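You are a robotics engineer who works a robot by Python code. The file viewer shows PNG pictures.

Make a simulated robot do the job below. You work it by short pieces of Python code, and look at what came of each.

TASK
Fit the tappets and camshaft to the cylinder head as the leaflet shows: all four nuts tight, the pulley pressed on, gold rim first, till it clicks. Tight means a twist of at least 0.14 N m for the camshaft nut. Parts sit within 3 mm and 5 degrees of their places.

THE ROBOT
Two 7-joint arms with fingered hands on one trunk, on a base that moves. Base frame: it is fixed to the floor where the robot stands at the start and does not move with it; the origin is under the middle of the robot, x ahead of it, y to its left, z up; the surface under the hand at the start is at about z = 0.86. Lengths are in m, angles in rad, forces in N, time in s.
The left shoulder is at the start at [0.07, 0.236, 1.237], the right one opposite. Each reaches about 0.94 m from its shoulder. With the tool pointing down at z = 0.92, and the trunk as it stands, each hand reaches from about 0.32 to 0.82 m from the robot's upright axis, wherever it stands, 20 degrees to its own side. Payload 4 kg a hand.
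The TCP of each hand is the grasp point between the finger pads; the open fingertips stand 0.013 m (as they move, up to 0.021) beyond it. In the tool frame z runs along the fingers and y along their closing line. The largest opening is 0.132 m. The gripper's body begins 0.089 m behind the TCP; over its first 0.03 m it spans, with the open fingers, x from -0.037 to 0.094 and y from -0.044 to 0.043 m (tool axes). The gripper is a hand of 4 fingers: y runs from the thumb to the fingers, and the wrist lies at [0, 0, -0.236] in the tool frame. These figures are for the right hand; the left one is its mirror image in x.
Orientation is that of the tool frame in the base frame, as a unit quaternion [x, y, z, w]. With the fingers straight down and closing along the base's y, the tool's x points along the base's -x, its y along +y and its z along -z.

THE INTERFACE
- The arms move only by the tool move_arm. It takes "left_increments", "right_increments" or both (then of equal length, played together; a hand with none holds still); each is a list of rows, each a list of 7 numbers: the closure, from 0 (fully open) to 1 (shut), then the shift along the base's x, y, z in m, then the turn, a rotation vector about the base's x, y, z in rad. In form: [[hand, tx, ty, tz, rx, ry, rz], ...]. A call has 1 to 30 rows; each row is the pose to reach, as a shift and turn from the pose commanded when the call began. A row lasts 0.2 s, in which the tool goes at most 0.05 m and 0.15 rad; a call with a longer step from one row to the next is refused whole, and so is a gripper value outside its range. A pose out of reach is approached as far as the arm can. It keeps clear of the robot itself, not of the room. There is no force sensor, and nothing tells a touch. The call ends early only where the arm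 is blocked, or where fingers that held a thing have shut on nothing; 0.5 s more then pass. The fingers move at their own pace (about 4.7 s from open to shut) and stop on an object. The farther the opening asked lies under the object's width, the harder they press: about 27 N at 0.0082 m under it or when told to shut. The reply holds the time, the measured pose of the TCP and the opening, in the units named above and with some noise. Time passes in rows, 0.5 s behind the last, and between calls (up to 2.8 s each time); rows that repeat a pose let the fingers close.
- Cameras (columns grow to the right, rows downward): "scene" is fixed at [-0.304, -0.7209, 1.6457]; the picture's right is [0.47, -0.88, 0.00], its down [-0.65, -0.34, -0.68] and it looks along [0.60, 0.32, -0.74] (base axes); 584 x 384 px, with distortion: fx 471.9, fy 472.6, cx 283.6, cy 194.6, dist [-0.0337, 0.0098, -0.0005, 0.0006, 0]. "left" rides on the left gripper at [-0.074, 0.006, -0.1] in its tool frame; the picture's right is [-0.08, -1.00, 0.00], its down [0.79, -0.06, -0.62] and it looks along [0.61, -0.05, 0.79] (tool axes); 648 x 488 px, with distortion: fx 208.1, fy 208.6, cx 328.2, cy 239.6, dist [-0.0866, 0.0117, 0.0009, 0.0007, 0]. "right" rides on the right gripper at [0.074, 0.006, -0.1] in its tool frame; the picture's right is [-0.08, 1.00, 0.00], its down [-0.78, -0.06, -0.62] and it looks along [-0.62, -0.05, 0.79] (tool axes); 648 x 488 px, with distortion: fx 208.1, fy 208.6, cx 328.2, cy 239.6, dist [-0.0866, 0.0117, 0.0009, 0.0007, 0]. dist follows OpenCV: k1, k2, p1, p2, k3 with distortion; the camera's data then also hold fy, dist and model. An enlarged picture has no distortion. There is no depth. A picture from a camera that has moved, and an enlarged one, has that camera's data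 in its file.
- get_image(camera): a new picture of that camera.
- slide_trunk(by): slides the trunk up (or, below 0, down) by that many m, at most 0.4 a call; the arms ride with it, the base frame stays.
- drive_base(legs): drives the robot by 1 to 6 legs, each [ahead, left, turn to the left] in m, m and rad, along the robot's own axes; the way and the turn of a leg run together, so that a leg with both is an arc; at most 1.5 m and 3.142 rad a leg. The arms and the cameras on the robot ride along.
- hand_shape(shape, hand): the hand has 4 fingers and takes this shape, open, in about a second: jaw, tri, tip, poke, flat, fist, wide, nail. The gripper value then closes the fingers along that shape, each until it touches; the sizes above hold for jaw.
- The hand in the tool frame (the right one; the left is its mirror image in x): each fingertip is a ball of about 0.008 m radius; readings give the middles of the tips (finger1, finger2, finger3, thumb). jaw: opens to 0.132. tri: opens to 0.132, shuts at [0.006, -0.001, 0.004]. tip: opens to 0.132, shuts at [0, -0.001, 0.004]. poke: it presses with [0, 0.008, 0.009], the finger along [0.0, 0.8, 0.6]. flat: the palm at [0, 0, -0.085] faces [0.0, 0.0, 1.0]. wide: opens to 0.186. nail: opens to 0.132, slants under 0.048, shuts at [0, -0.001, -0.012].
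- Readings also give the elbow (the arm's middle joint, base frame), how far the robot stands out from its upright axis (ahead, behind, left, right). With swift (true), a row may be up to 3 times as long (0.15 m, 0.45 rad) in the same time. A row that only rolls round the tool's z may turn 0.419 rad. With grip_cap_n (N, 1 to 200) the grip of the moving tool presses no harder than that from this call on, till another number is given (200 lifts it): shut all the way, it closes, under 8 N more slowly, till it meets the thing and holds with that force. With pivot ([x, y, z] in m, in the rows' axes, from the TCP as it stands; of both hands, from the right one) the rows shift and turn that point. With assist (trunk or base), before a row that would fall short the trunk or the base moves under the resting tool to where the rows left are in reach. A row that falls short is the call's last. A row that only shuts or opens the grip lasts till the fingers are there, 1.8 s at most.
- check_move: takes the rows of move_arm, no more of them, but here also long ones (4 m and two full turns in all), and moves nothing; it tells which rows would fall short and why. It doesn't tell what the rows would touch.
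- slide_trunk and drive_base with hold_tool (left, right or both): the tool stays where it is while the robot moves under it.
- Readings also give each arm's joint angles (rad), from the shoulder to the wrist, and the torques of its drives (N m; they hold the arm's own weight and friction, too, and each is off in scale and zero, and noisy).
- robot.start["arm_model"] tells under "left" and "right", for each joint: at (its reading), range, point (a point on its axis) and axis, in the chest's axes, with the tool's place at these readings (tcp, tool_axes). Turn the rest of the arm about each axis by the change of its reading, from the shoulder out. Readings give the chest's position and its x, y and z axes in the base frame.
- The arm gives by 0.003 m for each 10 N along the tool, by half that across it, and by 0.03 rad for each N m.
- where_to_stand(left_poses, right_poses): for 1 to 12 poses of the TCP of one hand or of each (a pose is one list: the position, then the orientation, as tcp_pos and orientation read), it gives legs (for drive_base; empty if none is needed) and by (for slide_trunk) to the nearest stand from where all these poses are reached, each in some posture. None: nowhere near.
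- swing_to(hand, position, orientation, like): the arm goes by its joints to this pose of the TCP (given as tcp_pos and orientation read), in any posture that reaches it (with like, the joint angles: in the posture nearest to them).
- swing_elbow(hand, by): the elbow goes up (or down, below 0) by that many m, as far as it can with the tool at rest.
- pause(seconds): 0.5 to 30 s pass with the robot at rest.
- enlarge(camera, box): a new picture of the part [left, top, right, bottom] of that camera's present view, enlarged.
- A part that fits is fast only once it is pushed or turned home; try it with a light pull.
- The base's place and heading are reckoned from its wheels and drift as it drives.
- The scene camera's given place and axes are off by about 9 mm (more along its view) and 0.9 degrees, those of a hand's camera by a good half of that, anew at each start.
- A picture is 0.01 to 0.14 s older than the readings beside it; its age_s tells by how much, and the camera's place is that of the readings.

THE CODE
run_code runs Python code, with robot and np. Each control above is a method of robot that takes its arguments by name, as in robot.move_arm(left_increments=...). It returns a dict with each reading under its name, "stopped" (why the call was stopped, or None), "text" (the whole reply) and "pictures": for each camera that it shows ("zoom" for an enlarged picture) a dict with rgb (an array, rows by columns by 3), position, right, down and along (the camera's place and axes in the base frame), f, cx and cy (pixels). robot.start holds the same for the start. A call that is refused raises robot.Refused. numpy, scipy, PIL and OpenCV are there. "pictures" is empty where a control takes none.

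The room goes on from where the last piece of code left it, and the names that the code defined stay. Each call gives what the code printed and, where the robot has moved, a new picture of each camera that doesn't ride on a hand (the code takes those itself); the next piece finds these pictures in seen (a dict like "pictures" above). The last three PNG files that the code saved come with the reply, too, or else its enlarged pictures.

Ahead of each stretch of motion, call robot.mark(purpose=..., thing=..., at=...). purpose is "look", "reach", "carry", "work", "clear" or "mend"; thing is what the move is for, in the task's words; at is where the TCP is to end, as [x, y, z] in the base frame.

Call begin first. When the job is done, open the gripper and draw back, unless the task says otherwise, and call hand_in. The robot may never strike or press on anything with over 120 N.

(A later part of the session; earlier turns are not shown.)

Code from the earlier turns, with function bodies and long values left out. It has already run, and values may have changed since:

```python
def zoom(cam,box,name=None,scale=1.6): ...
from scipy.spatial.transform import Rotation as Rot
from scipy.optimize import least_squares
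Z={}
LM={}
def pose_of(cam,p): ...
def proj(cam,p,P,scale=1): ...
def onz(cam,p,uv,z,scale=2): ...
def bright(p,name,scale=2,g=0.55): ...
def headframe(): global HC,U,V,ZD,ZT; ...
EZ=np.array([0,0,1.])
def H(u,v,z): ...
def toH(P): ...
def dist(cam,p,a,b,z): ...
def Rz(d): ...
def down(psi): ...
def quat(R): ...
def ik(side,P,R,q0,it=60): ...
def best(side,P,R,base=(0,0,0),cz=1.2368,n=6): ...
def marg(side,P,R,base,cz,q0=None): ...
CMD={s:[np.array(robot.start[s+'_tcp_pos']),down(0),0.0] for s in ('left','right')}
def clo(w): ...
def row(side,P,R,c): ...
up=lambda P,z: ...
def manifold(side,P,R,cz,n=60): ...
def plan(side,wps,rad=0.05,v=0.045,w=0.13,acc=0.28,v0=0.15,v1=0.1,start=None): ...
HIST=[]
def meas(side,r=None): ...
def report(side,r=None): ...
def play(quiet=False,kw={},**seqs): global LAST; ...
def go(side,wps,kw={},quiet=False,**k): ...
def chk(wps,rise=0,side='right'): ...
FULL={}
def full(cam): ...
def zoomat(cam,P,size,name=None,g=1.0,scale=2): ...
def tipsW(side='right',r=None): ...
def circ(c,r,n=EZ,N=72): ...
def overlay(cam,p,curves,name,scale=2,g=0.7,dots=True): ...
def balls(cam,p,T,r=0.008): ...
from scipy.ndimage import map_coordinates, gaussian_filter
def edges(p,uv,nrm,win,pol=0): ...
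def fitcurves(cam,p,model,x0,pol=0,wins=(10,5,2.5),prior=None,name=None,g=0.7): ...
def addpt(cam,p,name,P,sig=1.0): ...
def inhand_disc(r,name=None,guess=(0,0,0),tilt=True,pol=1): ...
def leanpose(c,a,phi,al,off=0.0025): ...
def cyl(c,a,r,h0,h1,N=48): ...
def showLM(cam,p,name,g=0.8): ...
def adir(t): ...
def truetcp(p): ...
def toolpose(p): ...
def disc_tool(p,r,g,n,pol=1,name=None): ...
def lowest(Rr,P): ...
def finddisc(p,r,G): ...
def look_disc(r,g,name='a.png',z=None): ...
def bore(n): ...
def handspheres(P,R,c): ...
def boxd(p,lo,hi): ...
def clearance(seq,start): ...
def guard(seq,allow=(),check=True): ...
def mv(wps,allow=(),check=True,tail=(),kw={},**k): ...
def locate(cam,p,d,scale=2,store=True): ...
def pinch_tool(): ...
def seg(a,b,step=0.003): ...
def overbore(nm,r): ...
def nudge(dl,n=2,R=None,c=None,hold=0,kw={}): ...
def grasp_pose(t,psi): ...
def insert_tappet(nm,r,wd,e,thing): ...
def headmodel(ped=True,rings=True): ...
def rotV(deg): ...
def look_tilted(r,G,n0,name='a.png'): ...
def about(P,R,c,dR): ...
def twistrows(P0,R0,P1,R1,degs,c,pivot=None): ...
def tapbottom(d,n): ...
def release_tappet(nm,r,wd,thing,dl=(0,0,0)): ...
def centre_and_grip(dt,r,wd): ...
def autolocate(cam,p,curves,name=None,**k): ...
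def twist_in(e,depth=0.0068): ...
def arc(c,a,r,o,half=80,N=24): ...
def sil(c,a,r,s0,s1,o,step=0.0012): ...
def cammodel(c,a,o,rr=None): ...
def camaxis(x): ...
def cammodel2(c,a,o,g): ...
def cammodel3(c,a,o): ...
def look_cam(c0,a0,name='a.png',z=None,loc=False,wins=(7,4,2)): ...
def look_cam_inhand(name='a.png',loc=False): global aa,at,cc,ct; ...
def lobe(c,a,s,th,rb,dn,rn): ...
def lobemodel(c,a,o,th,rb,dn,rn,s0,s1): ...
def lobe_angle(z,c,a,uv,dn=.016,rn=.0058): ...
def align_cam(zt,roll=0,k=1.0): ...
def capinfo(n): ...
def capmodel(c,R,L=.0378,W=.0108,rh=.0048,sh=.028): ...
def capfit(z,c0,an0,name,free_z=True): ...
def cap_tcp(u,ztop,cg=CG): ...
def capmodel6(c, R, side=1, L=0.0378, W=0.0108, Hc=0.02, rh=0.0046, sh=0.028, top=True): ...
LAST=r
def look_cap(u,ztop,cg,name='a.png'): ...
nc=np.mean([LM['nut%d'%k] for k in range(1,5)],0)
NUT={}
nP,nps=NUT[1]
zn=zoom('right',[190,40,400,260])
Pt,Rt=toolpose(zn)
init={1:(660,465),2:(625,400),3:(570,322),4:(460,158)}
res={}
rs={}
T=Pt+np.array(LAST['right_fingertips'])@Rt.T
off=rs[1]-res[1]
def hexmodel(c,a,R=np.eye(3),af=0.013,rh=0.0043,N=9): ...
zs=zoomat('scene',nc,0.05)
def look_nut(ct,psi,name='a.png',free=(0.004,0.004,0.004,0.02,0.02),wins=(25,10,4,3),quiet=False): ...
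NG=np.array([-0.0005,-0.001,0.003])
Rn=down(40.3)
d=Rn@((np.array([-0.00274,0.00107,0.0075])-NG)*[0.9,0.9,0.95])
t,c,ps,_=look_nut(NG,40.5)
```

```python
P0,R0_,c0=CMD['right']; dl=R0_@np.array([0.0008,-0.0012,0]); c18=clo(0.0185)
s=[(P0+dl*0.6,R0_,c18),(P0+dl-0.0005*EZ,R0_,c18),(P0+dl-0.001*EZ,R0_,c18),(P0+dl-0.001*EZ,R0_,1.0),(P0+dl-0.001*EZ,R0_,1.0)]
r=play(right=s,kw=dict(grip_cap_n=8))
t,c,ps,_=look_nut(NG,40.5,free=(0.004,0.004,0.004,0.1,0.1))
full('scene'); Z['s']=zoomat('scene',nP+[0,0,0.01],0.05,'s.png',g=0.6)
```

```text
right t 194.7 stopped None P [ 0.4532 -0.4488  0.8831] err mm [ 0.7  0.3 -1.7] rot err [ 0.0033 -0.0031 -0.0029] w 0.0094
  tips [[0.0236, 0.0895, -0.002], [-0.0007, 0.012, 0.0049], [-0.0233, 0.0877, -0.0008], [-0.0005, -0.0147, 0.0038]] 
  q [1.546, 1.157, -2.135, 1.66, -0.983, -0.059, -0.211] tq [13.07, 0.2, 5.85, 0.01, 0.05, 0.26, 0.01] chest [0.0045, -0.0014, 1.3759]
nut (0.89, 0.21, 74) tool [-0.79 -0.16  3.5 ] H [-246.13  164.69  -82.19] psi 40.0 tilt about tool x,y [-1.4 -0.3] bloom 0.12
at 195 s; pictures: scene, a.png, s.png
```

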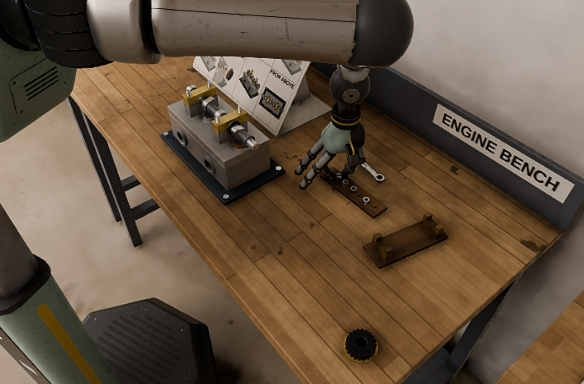

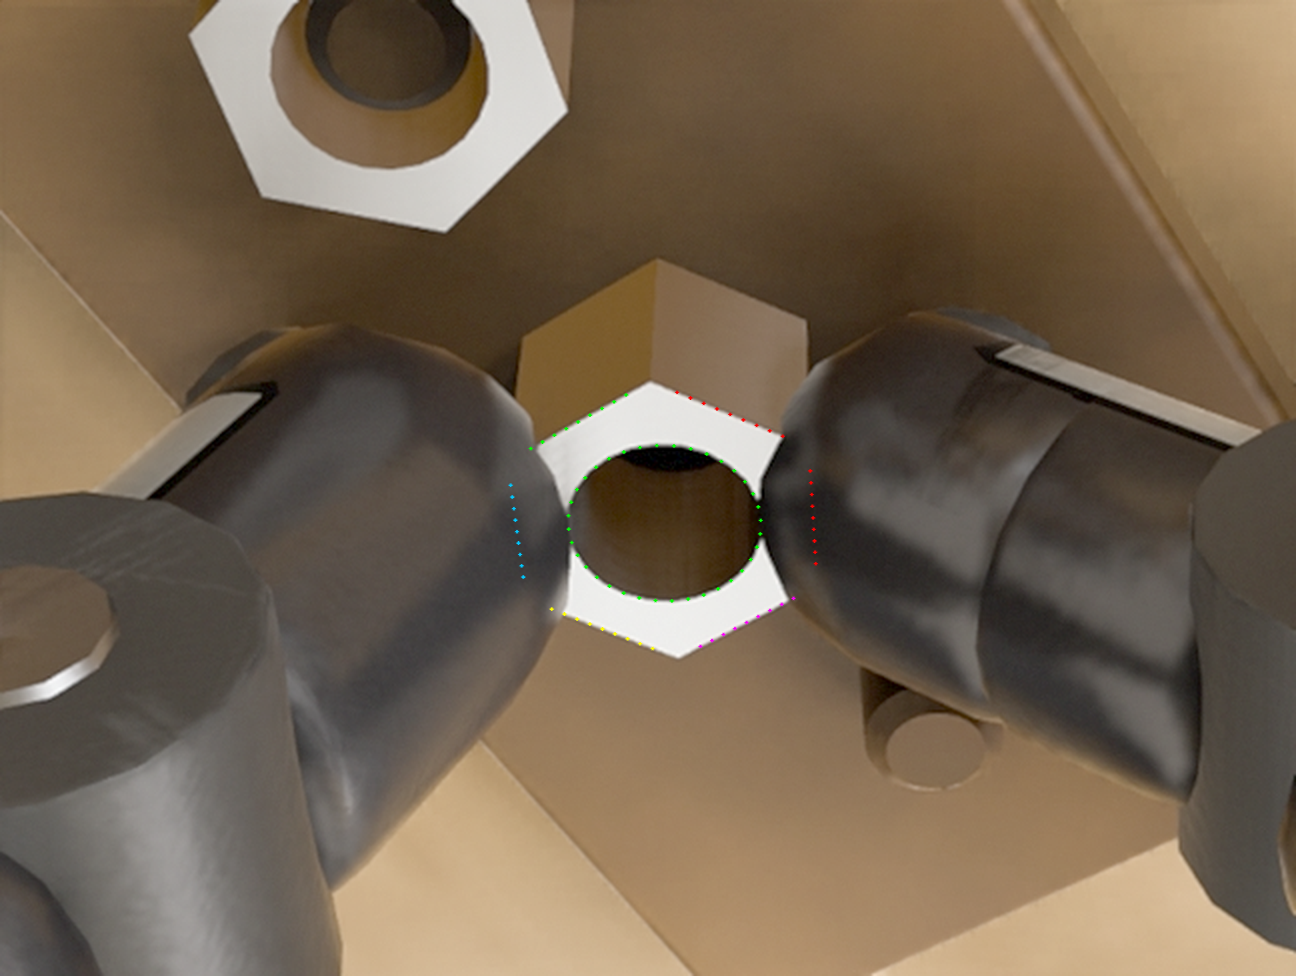

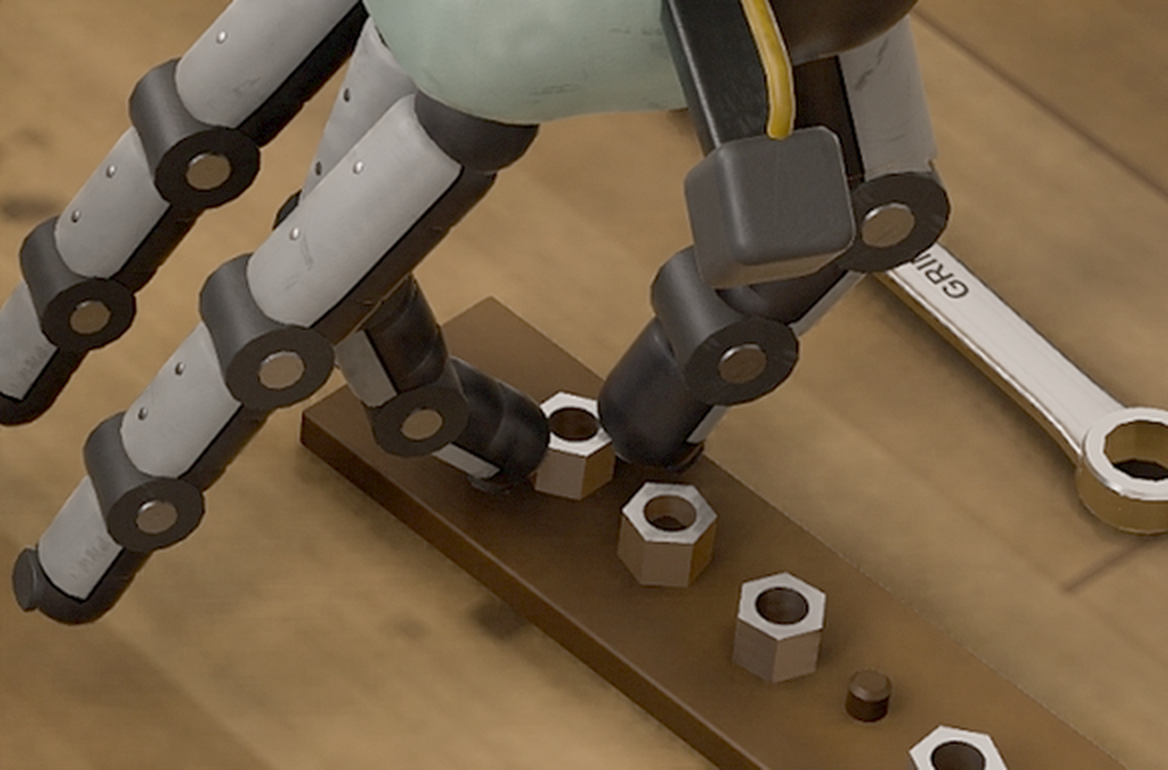

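```python
def rows(side,seq):
    out=[]; prev=np.zeros(3)
    for x in seq:
        rw=row(side,*x); rv=np.array(rw[4:]); n=np.linalg.norm(rv)
        if n>1e-6:
            alt=rv*(1-2*np.pi/n)
            if np.linalg.norm(alt-prev)<np.linalg.norm(rv-prev): rv=alt
        prev=rv; out.append(rw[:4]+[float(a) for a in rv])
    return out
def play(quiet=False,kw={},**seqs):
    global LAST
    N=max(len(s) for s in seqs.values()); seqs={k:list(s)+[s[-1]]*(N-len(s)) for k,s in seqs.items()}
    for i in range(0,N,30):
        r=robot.move_arm(**{k+'_increments':rows(k,s[i:i+30]) for k,s in seqs.items()},**kw); LAST=r
        for k,s in seqs.items(): CMD[k]=list(s[i:i+30][-1])
        HIST.append(({k:list(v) for k,v in CMD.items()},{k:v for k,v in r.items() if k!='pictures'}))
        if r['stopped'] or 'short' in r['text']: print('!!',r['text']); break
    if not quiet:
        for k in seqs: report(k,r)
    return r
def guard(seq,allow=(),check=True):
    for P,R,c in seq:
        h=toH(P); assert -0.66<h[0]<0.22 and -0.2<h[1]<0.42 and ZT+0.003<P[2]<1.25,('outside the workspace',P)
    cl=clearance(seq,CMD['right']); print('rows',len(seq),'clear',cl)
    for k,v in cl.items(): assert v>-0.002 or k in allow,('would touch',k,v)
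    if check:
        st=int(np.ceil(len(seq)/29)); r=robot.check_move(right_increments=rows('right',seq[st-1::st]+[seq[-1]]))
        assert r['text'].startswith('every'),r['text']
        return r
STUD={'BP':(0.0625,0.028),'FP':(0.0625,-0.028),'BN':(-0.0625,0.028),'FN':(-0.0625,-0.028)}
def carry_nut(st,psi0,psi1,nt,gap=0.006,go=True):
    su,sv=STUD[st]; R1=down(psi1); tgt=H(su,sv,0.0672+gap+0.010)-R1@nt; P0=CMD['right'][0]; f=lambda a:down(psi0+(psi1-psi0)*a)
    h0=toH(P0); top=tgt+[0,0,0.025]; mid=H(-0.17,0.11,0.085)
    L=np.cumsum([0,0.03,np.linalg.norm(mid-P0)-0.03,np.linalg.norm(top-mid)]); a=(L[2]-L[1])/(L[3]-L[1])
    s=plan('right',[(P0+[0,0,0.03],f(0.02),None),(mid,f(a),None),(top,f(0.97),None),(tgt,R1,None)],rad=[0.015,0.08,0.02],w=0.145,v=0.03,acc=0.4)
    if len(s)<30: s+=[s[-1]]
    r=guard(s); print(r['text'][:600])
    if go: return play(right=s)
    return s
s=carry_nut('BP',40.3,250,t,go=False); print(np.round([toH(x[0]) for x in s],3))
```

```text
rows 30 clear {'table': 0.014, 'head': 0.052, 'ped': 0.043, 'stud': 0.011, 'leaflet': 0.074}
every row is in reach
right fingertips at the last pose, as now bent (base frame): [[0.541, -0.12, 1.049], [0.461, -0.115, 1.041], [0.525, -0.163, 1.048], [0.437, -0.106, 1.042]]
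[[-0.246  0.165 -0.067]
 [-0.243  0.163 -0.046]
 [-0.239  0.16  -0.036]
 [-0.232  0.155 -0.023]
 [-0.224  0.149 -0.009]
 [-0.216  0.143  0.005]
 [-0.208  0.137  0.019]
 [-0.198  0.131  0.034]
 [-0.186  0.124  0.049]
 [-0.174  0.117  0.061]
 [-0.16   0.11   0.071]
 [-0.146  0.104  0.079]
 [-0.136  0.099  0.084]
 [-0.125  0.095  0.087]
 [-0.114  0.091  0.09 ]
 [-0.102  0.086  0.093]
 [-0.089  0.082  0.094]
 [-0.073  0.076  0.096]
 [-0.058  0.071  0.098]
 [-0.042  0.065  0.1  ]
 [-0.027  0.06   0.101]
 [-0.011  0.054  0.103]
 [ 0.004  0.049  0.105]
 [ 0.019  0.043  0.107]
 [ 0.035  0.038  0.108]
 [ 0.046  0.034  0.11 ]
 [ 0.054  0.031  0.11 ]
 [ 0.063  0.028  0.095]
 [ 0.063  0.028  0.087]
 [ 0.063  0.028  0.087]]
at 195 s; pictures: scene
```

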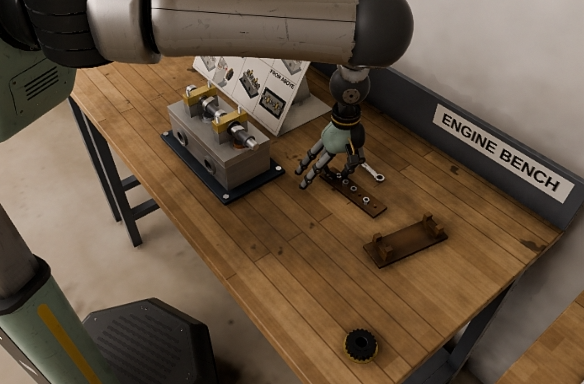

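```python
robot.mark(purpose='carry',thing='first nut',at=H(0.0625,0.028,0.078).tolist())
P0,R0_,c0=CMD['right']
r=play(right=[(P0+dz*EZ,R0_,c0) for dz in(0.003,0.009)])
t,c,ps,_=look_nut(t,40.3,free=(0.004,0.004,0.004,0.1,0.1))
if t[2]<0.0052 and r['right_grip_width']>0.007:
    r=carry_nut('BP',40.3,250,t)
    full('right'); bright(FULL['right'],'f.png',2,0.7)
    full('left'); Z['l']=zoomat('left',H(0.0625,0.028,0.068),0.03,'l.png',g=0.7)
    t,c,ps,_=look_nut(t,250,free=(0.004,0.004,0.004,0.1,0.1))
```

```text
right t 195.6 stopped None P [ 0.4521 -0.447   0.8918] err mm [-0.4  2.1 -2. ] rot err [ 0.0026 -0.0012 -0.0029] w 0.0087
  tips [[0.023, 0.0793, 0.0032], [-0.0007, 0.012, 0.0049], [-0.0232, 0.0853, 0.001], [-0.0005, -0.0147, 0.0038]] 
  q [1.564, 1.169, -2.126, 1.677, -1.007, -0.059, -0.206] tq [14.09, -0.18, 6.57, -0.5, 0.01, 0.15, 0.03] chest [0.0044, -0.0015, 1.3759]
nut (0.89, 0.19, 78) tool [-0.8  -0.09  3.6 ] H [-245.39  164.01  -74.12] psi 40.4 tilt about tool x,y [-2.  -0.5] bloom 0.1
rows 30 clear {'table': 0.023, 'head': 0.052, 'ped': 0.043, 'stud': 0.011, 'leaflet': 0.075}
every row is in reach
right fingertips at the last pose, as now bent (base frame): [[0.532, -0.117, 1.043], [0.461, -0.115, 1.042], [0.522, -0.162, 1.046], [0.437, -0.106, 1.043]]
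right t 202.5 stopped None P [ 0.4503 -0.111   1.0465] err mm [ 0.3  0.4 -2.6] rot err [-0.0077 -0.0029 -0.0019] w 0.0087
  tips [[0.0236, 0.0762, 0.0036], [-0.0007, 0.012, 0.0049], [-0.0232, 0.0853, 0.001], [0.0, -0.0138, 0.0044]] 
  q [1.899, 0.463, -2.028, 2.037, -1.175, 0.122, -2.831] tq [17.78, 0.47, 6.69, -1.22, 0.19, -0.08, 0.0] chest [0.0044, 0.0012, 1.3755]
nut (0.79, 0.23, 80) tool [-0.55 -0.08  3.25] H [61.17 27.01 81.76] psi 250.5 tilt about tool x,y [-2.5 -0.3] bloom 0.06
at 203 s; pictures: scene, f.png, l.png, a.png
```

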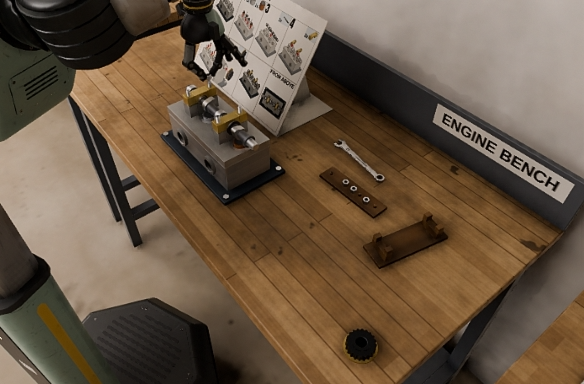

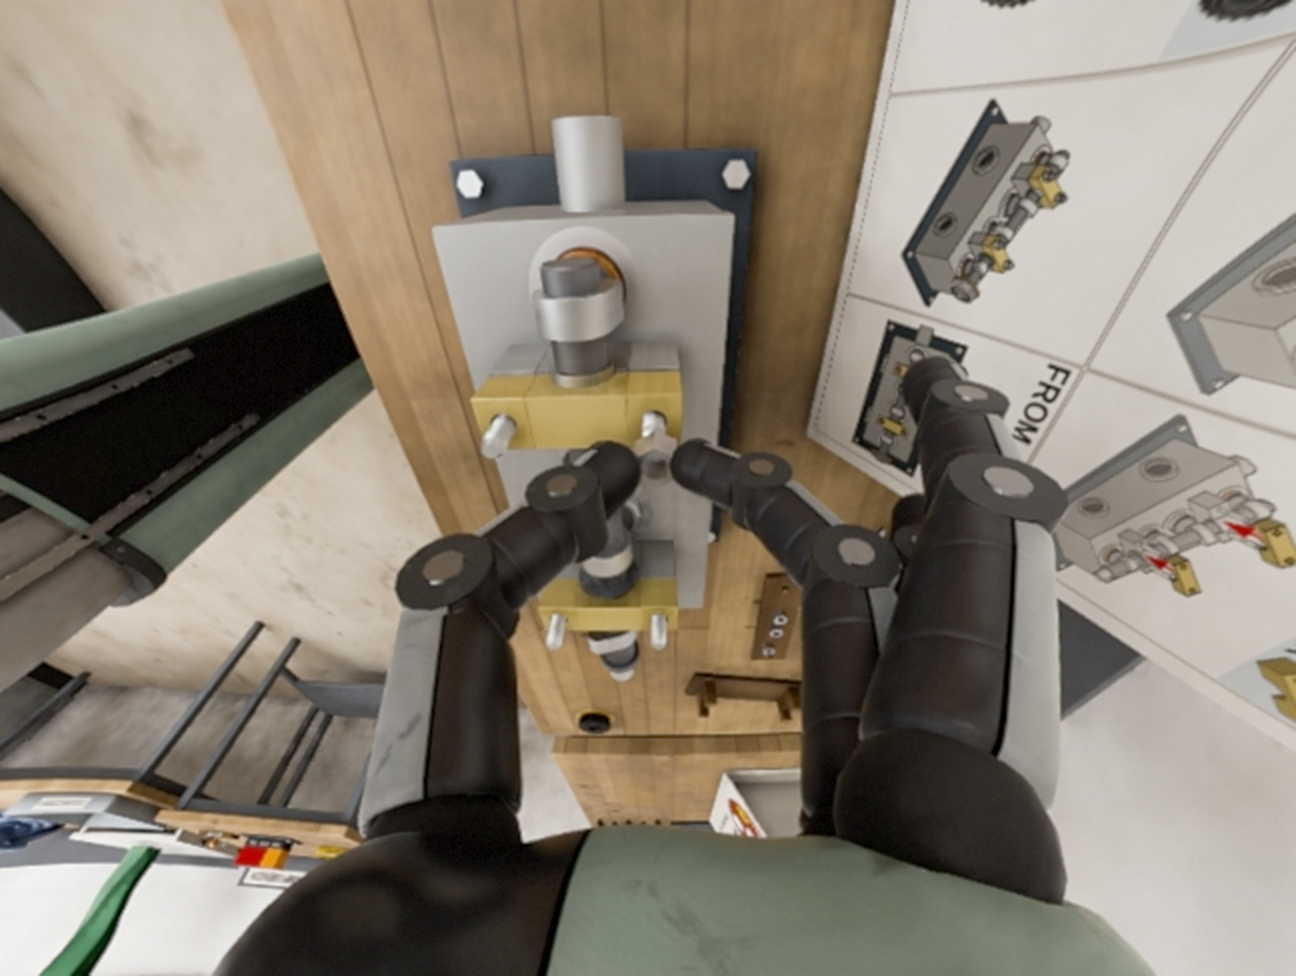

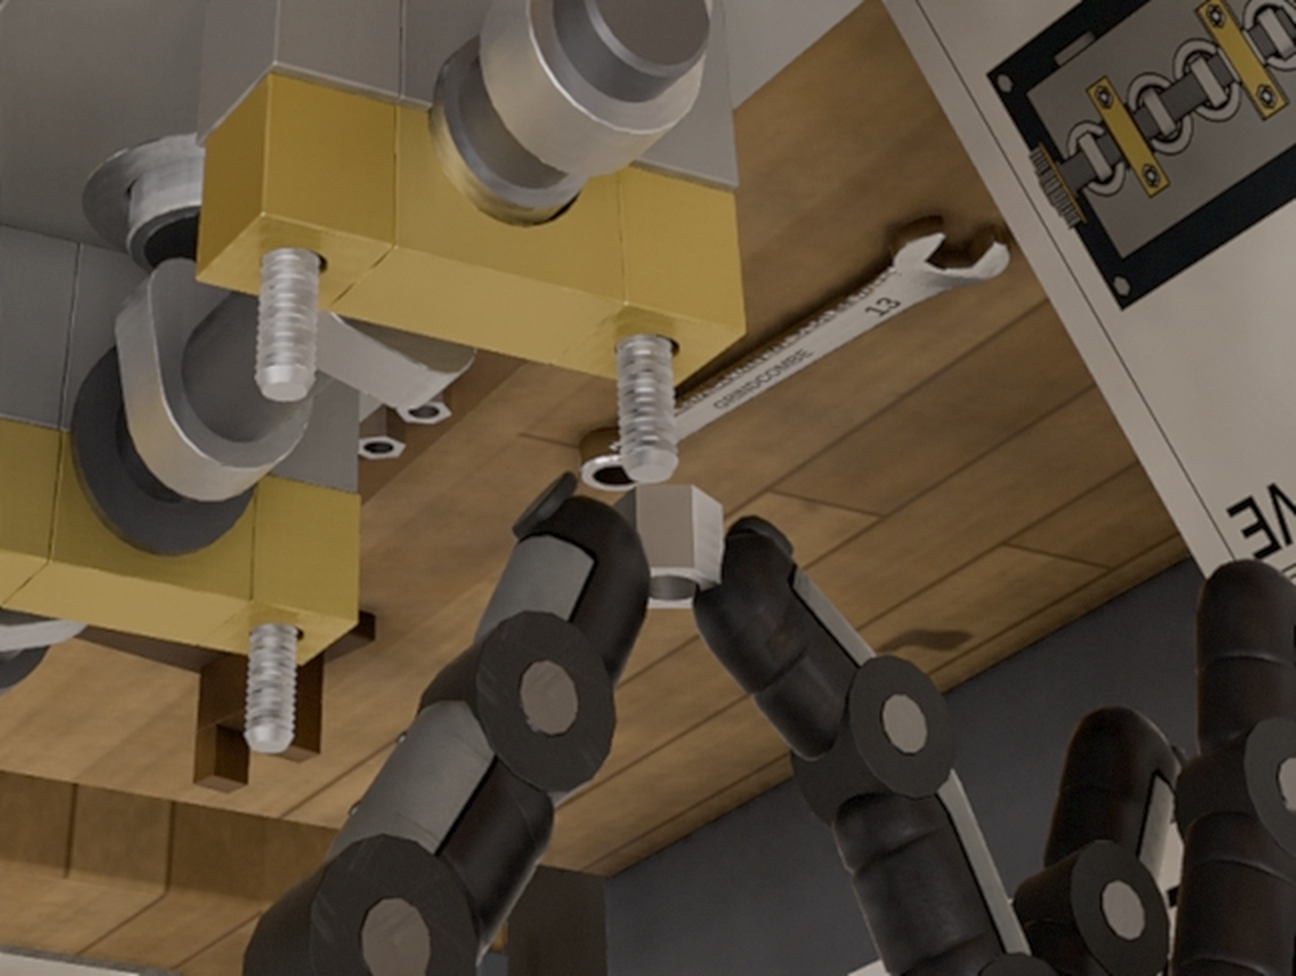

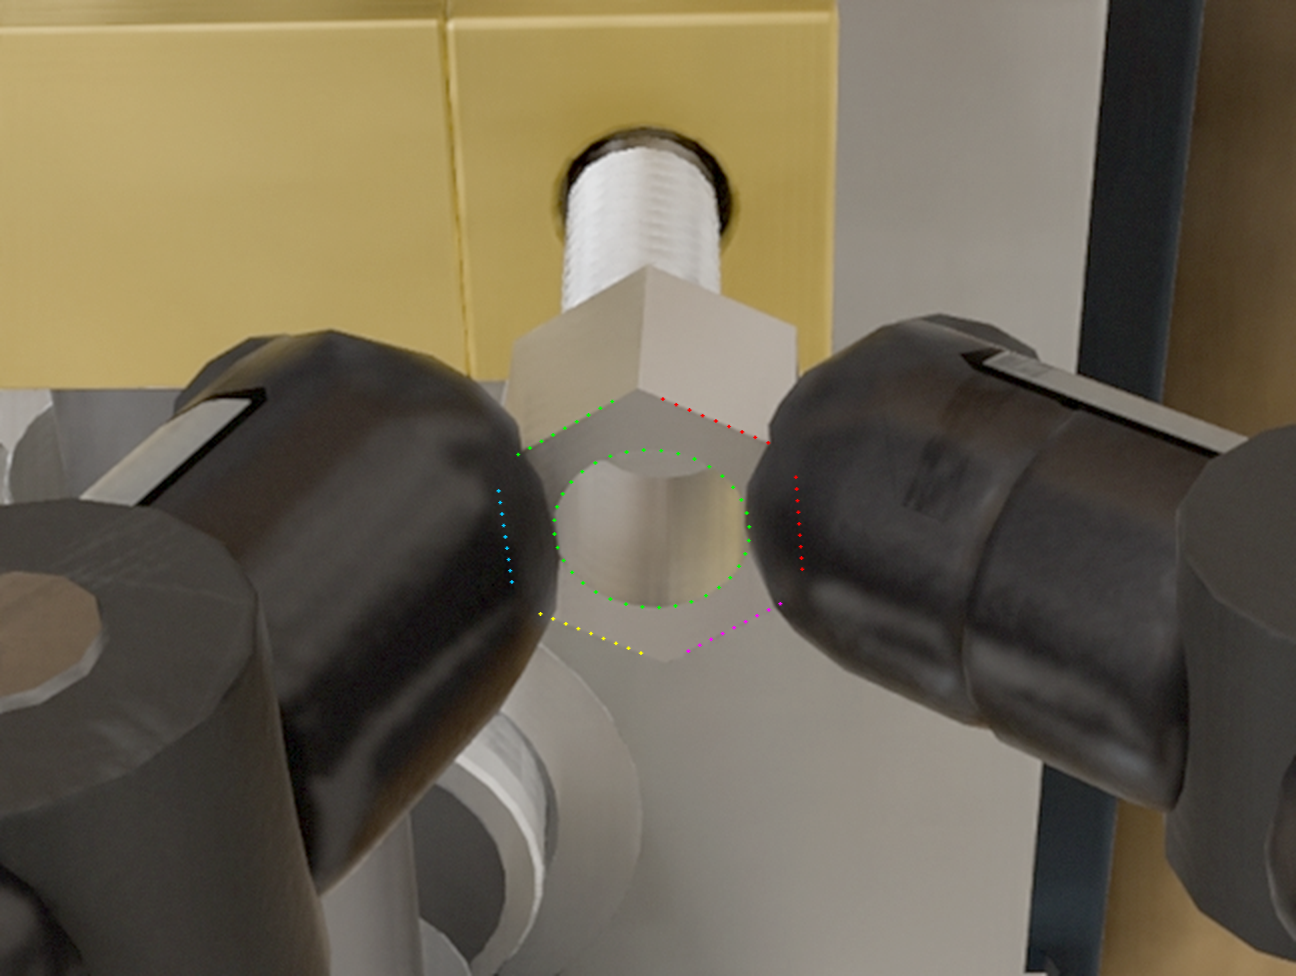

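```python
ZC=0.0507; ZS=0.0669
def headmodel2(cam,p):
    o,_=pose_of(cam,p); ho=toH(o)
    c=[seg(H(-.1255,s*.06,0),H(.1255,s*.06,0),.004) for s in(-1,1)]+[seg(H(s*.1255,-.06,0),H(s*.1255,.06,0)) for s in(-1,1)]
    for su in(-.0625,.0625):
        c+=[seg(H(su+e,-.0378,ZC),H(su+e,.0378,ZC),.0015) for e in(-.0108,.0108)]+[seg(H(su-.0108,s*.0378,ZC),H(su+.0108,s*.0378,ZC),.0015) for s in(-1,1)]
        e=np.sign(ho[0]-su)*.0108; c+=[seg(H(su+e,s*.018,.0305),H(su+e,s*.0378,.0305),.0015) for s in(-1,1)]
    return c
Z['h']=zoom('right',[190,80,450,330]); autolocate('right',Z['h'],headmodel2('right',Z['h']),'h.png')
t,c,ps,tl=look_nut(t,250,None,free=(0.004,0.004,0.004,0.1,0.1))
Z['lh']=zoomat('left',H(0.02,0,0.03),0.11); autolocate('left',Z['lh'],headmodel2('left',Z['lh']),'lh.png')
def nutwire(c,psi,tl=(0,0),h=0.010):
    R=Rot.from_rotvec([tl[0],tl[1],0]).as_matrix(); a=np.radians(psi+90)
    return hexmodel(c,a,R,N=7)+hexmodel(c-h*R[:,2],a,R,N=7)[:6]
studs=lambda:[circ(H(*STUD[k],ZS),0.0029,EZ,16) for k in STUD]+[circ(H(*STUD[k],ZC),0.004,EZ,16) for k in STUD]
overlay('left',Z['l'],nutwire(c,ps,tl)+studs(),'l.png');
```

```text
right located [ 0.0017  0.0015  0.0003  0.0018 -0.0032  0.0011] n 454 inl 0.71
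nut (0.82, 0.26, 77) tool [-1.29 -0.14  4.3 ] H [62.82 28.28 80.79] psi 250.6 tilt about tool x,y [-2.5 -1.3] bloom 0.05
left located [-0.0007 -0.0033 -0.0027 -0.0002 -0.0009 -0.0007] n 454 inl 0.71
at 203 s; pictures: h.png, lh.png, l.png
```

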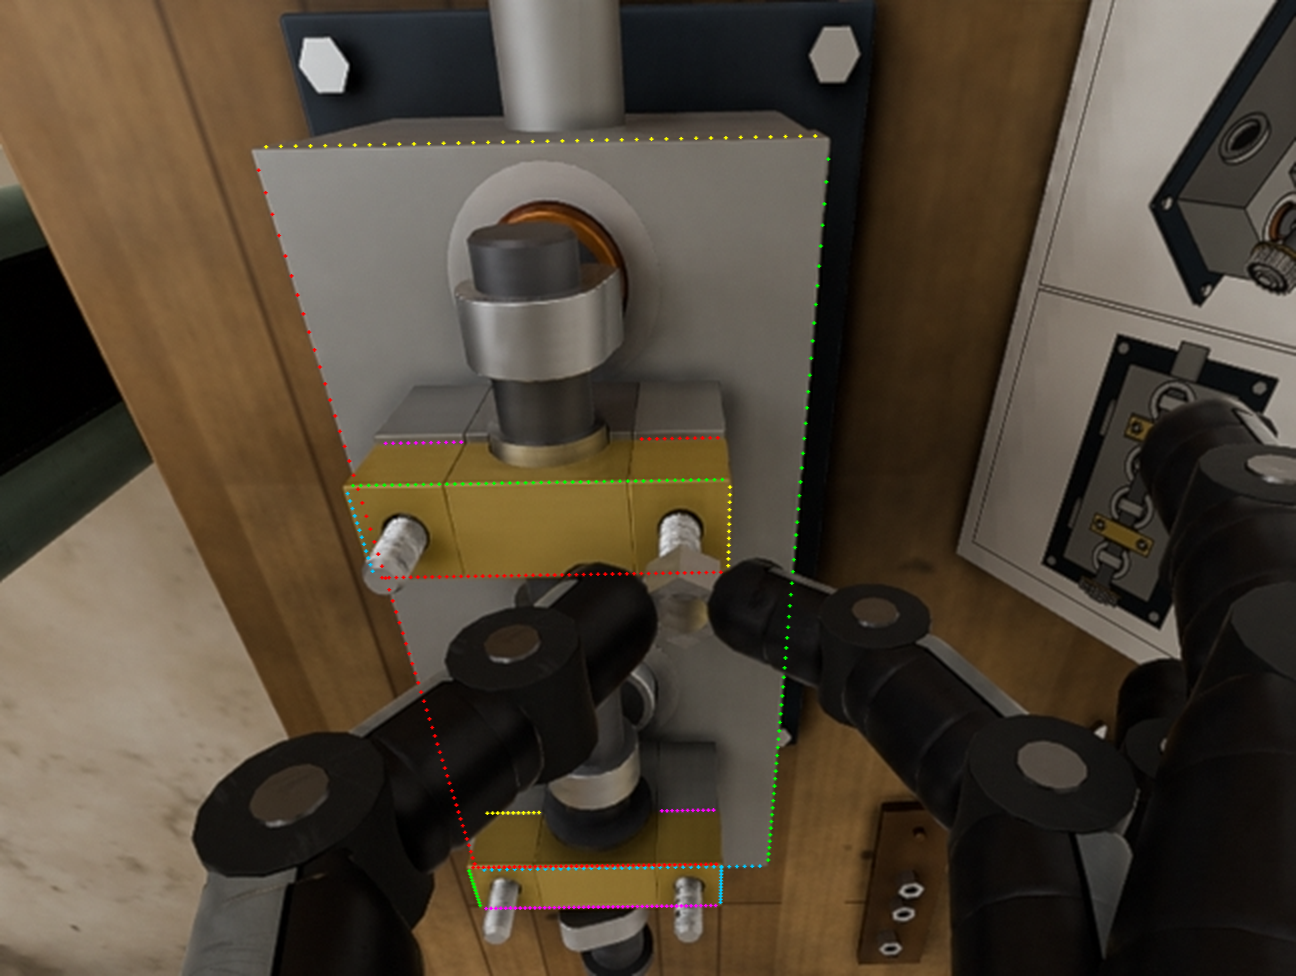

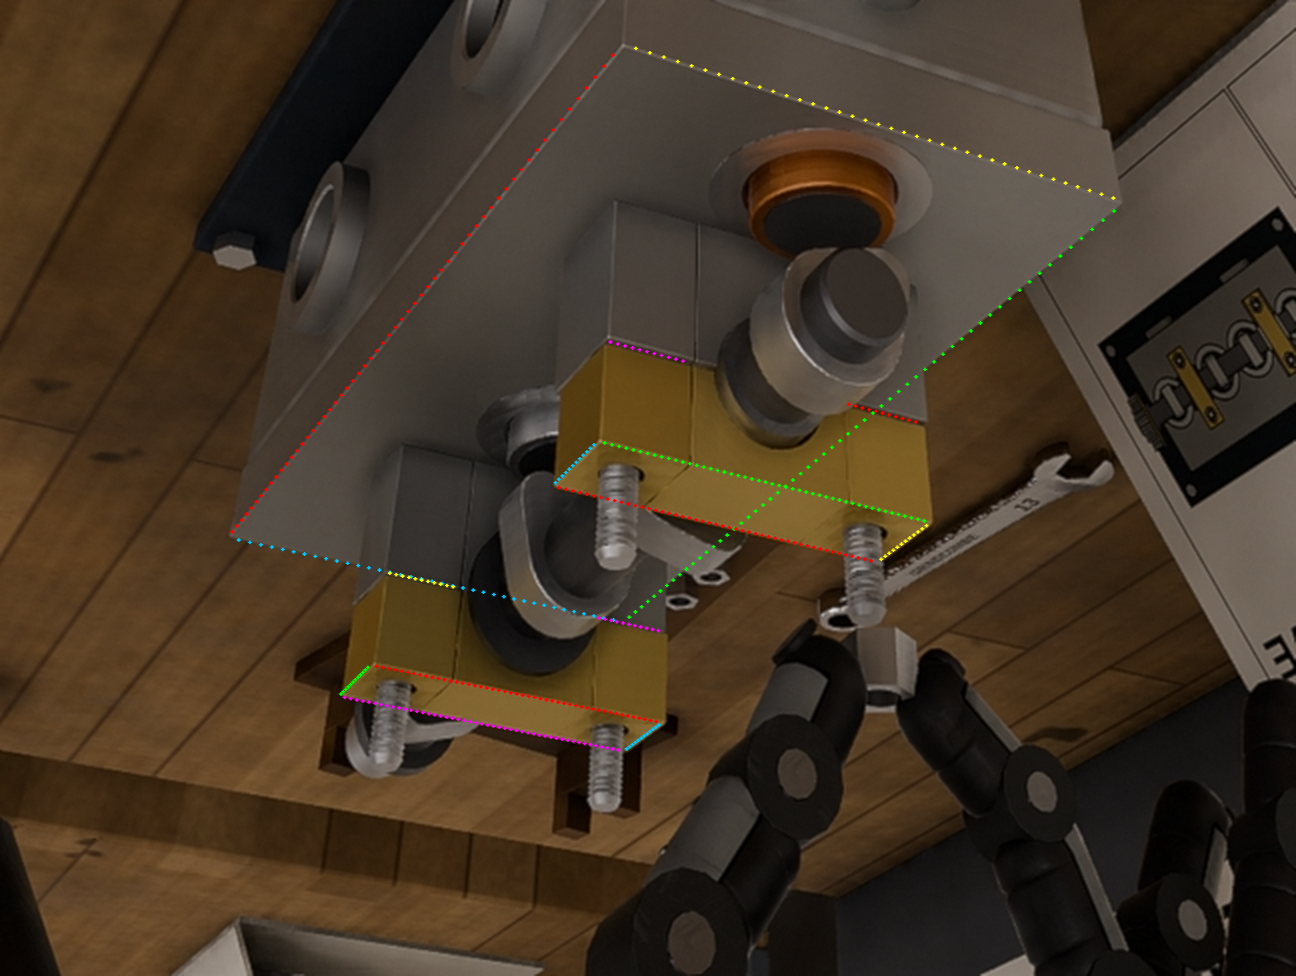

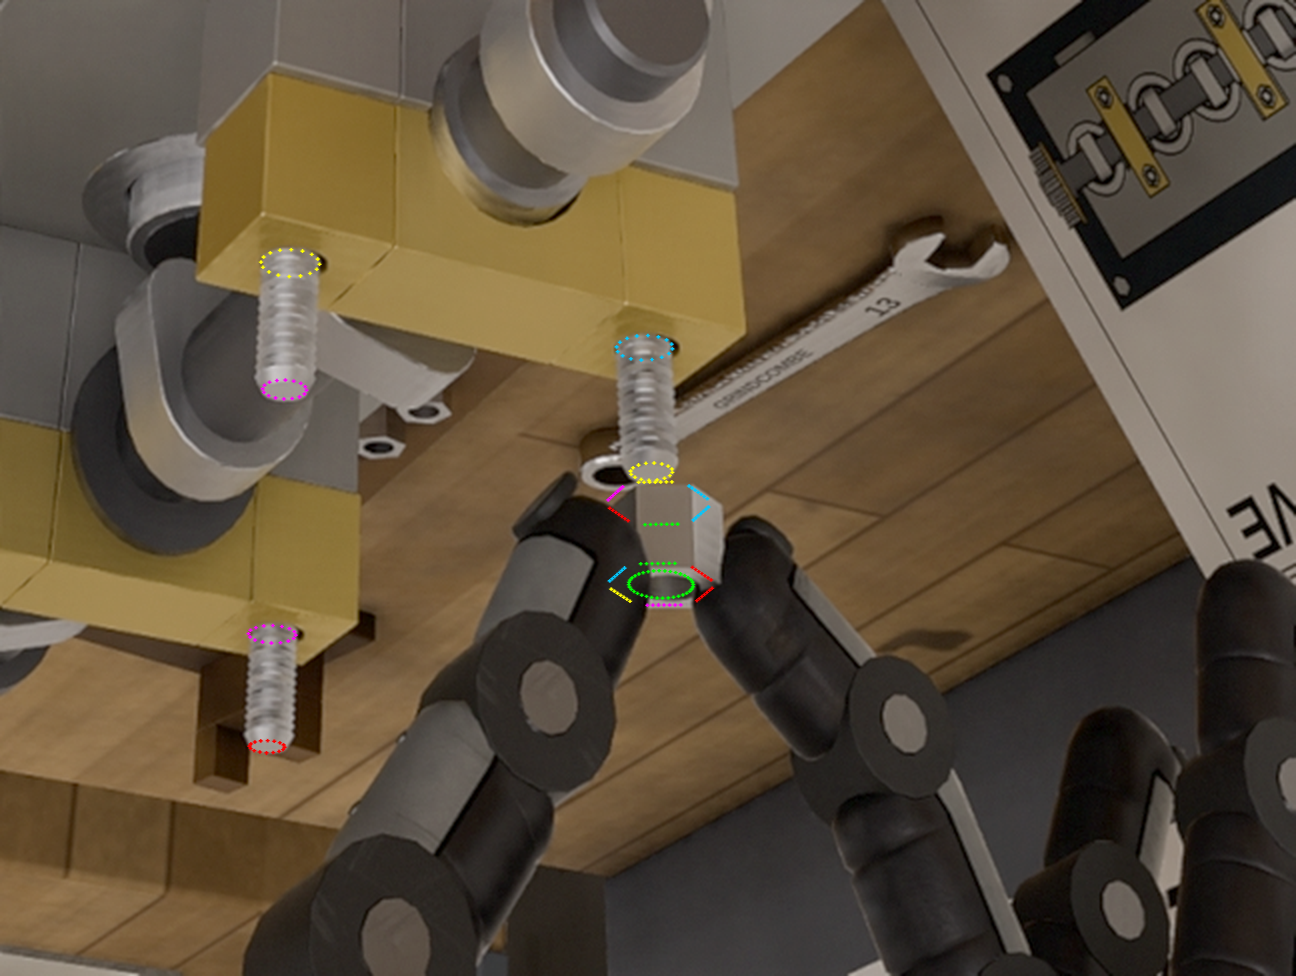

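```python
def segdist(o,X,a,b):
    """least distance between sight segments o->X and the segment a-b"""
    ts=np.linspace(0,1,9); C=a+ts[:,None]*(b-a); D=X-o; L=np.linalg.norm(D,axis=1); D=D/L[:,None]
    s=np.clip((C-o)@D.T,0,L-0.0012); return np.linalg.norm(o+s[...,None]*D[None]-C[:,None],axis=2).min(0)
def handcaps(Pt,Rt,tips):
    T=np.array(tips); f=lambda p:Pt+Rt@np.array(p); out=[]
    for i,sg,r in((1,1,.0083),(3,-1,.0093)):
        j=T[i]+[0,sg*.016,-.014]; k=j+[0,sg*.019,-.022]; out+=[(f(T[i]),f(j),r),(f(j+[-.006,0,0]),f(j+[.006,0,0]),r+.002),(f(j),f(k),r+.002),(f(k),f([0,sg*.03,-.09]),r+.004)]
    for i in(0,2): out+=[(f(T[i]),f(T[i]+[0,-.004,-.022]),.0105),(f(T[i]+[0,-.004,-.022]),f([T[i][0],.035,-.09]),.014)]
    return out
def nutedges(o,c,a,R,af=0.0131,rh=0.00436,h=0.010):
    rc=af/np.sqrt(3); K=[c+R@np.array([rc*np.cos(a+np.pi/6+k*np.pi/3),rc*np.sin(a+np.pi/6+k*np.pi/3),0]) for k in range(7)]; dn=-h*R[:,2]
    ln=lambda p,q,N=9:np.linspace(p,q,N+4)[2:-2]; cs=[];vis=[]
    fv=[((K[k]+K[k+1])/2-c)@(o-K[k])/np.linalg.norm(o-K[k])/(af/2)>0.12 for k in range(6)]
    for k in range(6):
        cs+=[ln(K[k],K[k+1]),ln(K[k]+dn,K[k+1]+dn),ln(K[k],K[k]+dn)]; vis+=[True,fv[k],fv[k] or fv[k-1]]
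    return cs+[circ(c,rh,R[:,2],36)],vis+[True]
def headedges(o,su,co,nuts):
    cs=[]; f=lambda u,v,z:H(su+u+co[0]+co[2]*v,v+co[1],z)
    cs+=[np.linspace(f(e,-.036,ZC),f(e,.036,ZC),30) for e in(-.0108,.0108)]+[np.linspace(f(-.009,s*.0379,ZC),f(.009,s*.0379,ZC),10) for s in(-1,1)]
    for k,(u,v) in STUD.items():
        if u!=su: continue
        b=H(u,v,0); n=np.cross(o-b,EZ); n/=np.linalg.norm(n); z0=ZC+(0.012 if k in nuts else 0.002)
        cs+=[np.linspace(H(u,v,z0)+s*.0039*n,H(u,v,ZS-.0015)+s*.0039*n,6 if k in nuts else 20) for s in(-1,1)]+[circ(H(u,v,ZS),0.0029,EZ,24)]
    return cs
DONE=set(); CO={0.0625:np.zeros(3),-0.0625:np.zeros(3)}
def look2(st,ct,psi,show=True,held=True,c_init=None,wins=(9,5,3,2.5)):
    su,sv=STUD[st]; full('right'); full('left')
    zh=zoom('right',[170,60,490,330]); zl=zoomat('left',H(0.0,0,0.03),0.11)
    import io,contextlib
    with contextlib.redirect_stdout(io.StringIO()):
        autolocate('right',zh,headmodel2('right',zh)); autolocate('left',zl,headmodel2('left',zl),rng=0.005)
        t_,c0,ps,tl=look_nut(ct,psi,None,free=(0.004,0.004,0.00005,0.03,0.03))
    if c_init is not None: c0,ps,tl=c_init,psi,(0,0)
    Pt,Rt=toolpose(zh); caps=handcaps(Pt,Rt,LAST['right_fingertips'])
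    vs=[('right',zoomat('right',H(su,0,0.06),0.05),6),('right',Z['n'],6),('left',zoomat('left',H(su,sv*0.4,0.062),0.03),9)]
    def model(x,cam,p,j):
        o=pose_of(cam,p)[0]; ne,vis=nutedges(o,c0+x[:3],np.radians(ps+90)+x[5],Rot.from_rotvec([x[3],x[4],0]).as_matrix()); he=headedges(o,su,x[12:15],DONE)
        return [c-x[j:j+3] for c in ne+he],vis+[True]*len(he),len(ne)
    x0=np.zeros(15); x0[12:]=CO[su]; x=x0.copy(); x[3:5]=tl; pri=np.array([.004]*3+[.06,.06,.2]+[.002]*6+[.0003,.0003,.005])
    for win in wins:
        D=[]
        for cam,p,j in vs:
            cs,vis,nn=model(x,cam,p,j); o=pose_of(cam,p)[0]; Hh,W=p['rgb'].shape[:2]; E=[];N=[];K=[]
            for i,(c,v_) in enumerate(zip(cs,vis)):
                uv=proj(cam,p,c); tt=np.gradient(uv,axis=0); n=np.c_[tt[:,1],-tt[:,0]]; n/=np.linalg.norm(n,axis=1)[:,None]+1e-12; e,m=edges(p,uv,n,win)
                ok=(m>0.2)&(uv[:,0]>3)&(uv[:,0]<W-3)&(uv[:,1]>3)&(uv[:,1]<Hh-3)&v_
                occ=caps+([(c0+x[:3]-.002*EZ,c0+x[:3]-.008*EZ,.008)] if i>=nn and toH(c0)[2]>ZS else [])+([(H(su,sv,toH(c0)[2]+.002),H(su,sv,ZS),.004)] if i<nn and toH(c0)[2]<ZS-.002 else [])
                for a,b,r_ in occ: ok&=segdist(o,c,a,b)>r_
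                E.append(e);N.append(n);K.append(ok)
            D.append((np.vstack(E),np.vstack(N),np.concatenate(K)))
        def f(x): return np.concatenate([np.sum((proj(cam,p,np.vstack(model(x,cam,p,j)[0]))-E)*N,1)[K] for (cam,p,j),(E,N,K) in zip(vs,D)]+[np.tile((x-x0)/pri/3,9)])
        x=least_squares(f,x,x_scale=1e-3,loss='cauchy',f_scale=max(0.6,win/6)).x
    r_=f(x)[:-135]; c=c0+x[:3]; Rn=Rot.from_rotvec([x[3],x[4],0]).as_matrix(); Pt=Pt+x[6:9]; s0=np.array([su,sv,0])
    if show:
        for (cam,p,j),(E,N,K),nm in zip(vs,D,('h.png','a.png','l.png')): overlay(cam,p,[np.vstack(model(x,cam,p,j)[0])[K]],nm)
    out=dict(top=toH(c)-s0,bot=toH(c-0.01*Rn[:,2])-s0,tool=Rt.T@(c-Pt),tcp=toH(Pt)-s0,psi=ps+np.degrees(x[5]),axis=Rn[:,2],x=x,Rt=Rt)
    print('inl',round(float(np.mean(np.abs(r_)<1)),2),{k:np.round(1000*out[k],2).tolist() for k in('top','bot','tool','tcp')},'psi',round(out['psi'],1),'offs',np.round(1000*x[6:],2))
    return out
L1=look2('BP',[-0.0008,-0.0001,0.0036],250.5)
```

```text
inl 0.87 {'top': [2.01, 0.44, 81.46], 'bot': [2.13, 0.9, 71.47], 'tool': [0.07, -0.01, 2.4], 'tcp': [1.94, 0.44, 83.86]} psi 250.3 offs [ 0.11  0.17 -1.3   0.02  0.17 -0.24  0.84  0.22  2.42]
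at 203 s; pictures: h.png, a.png, l.png
```

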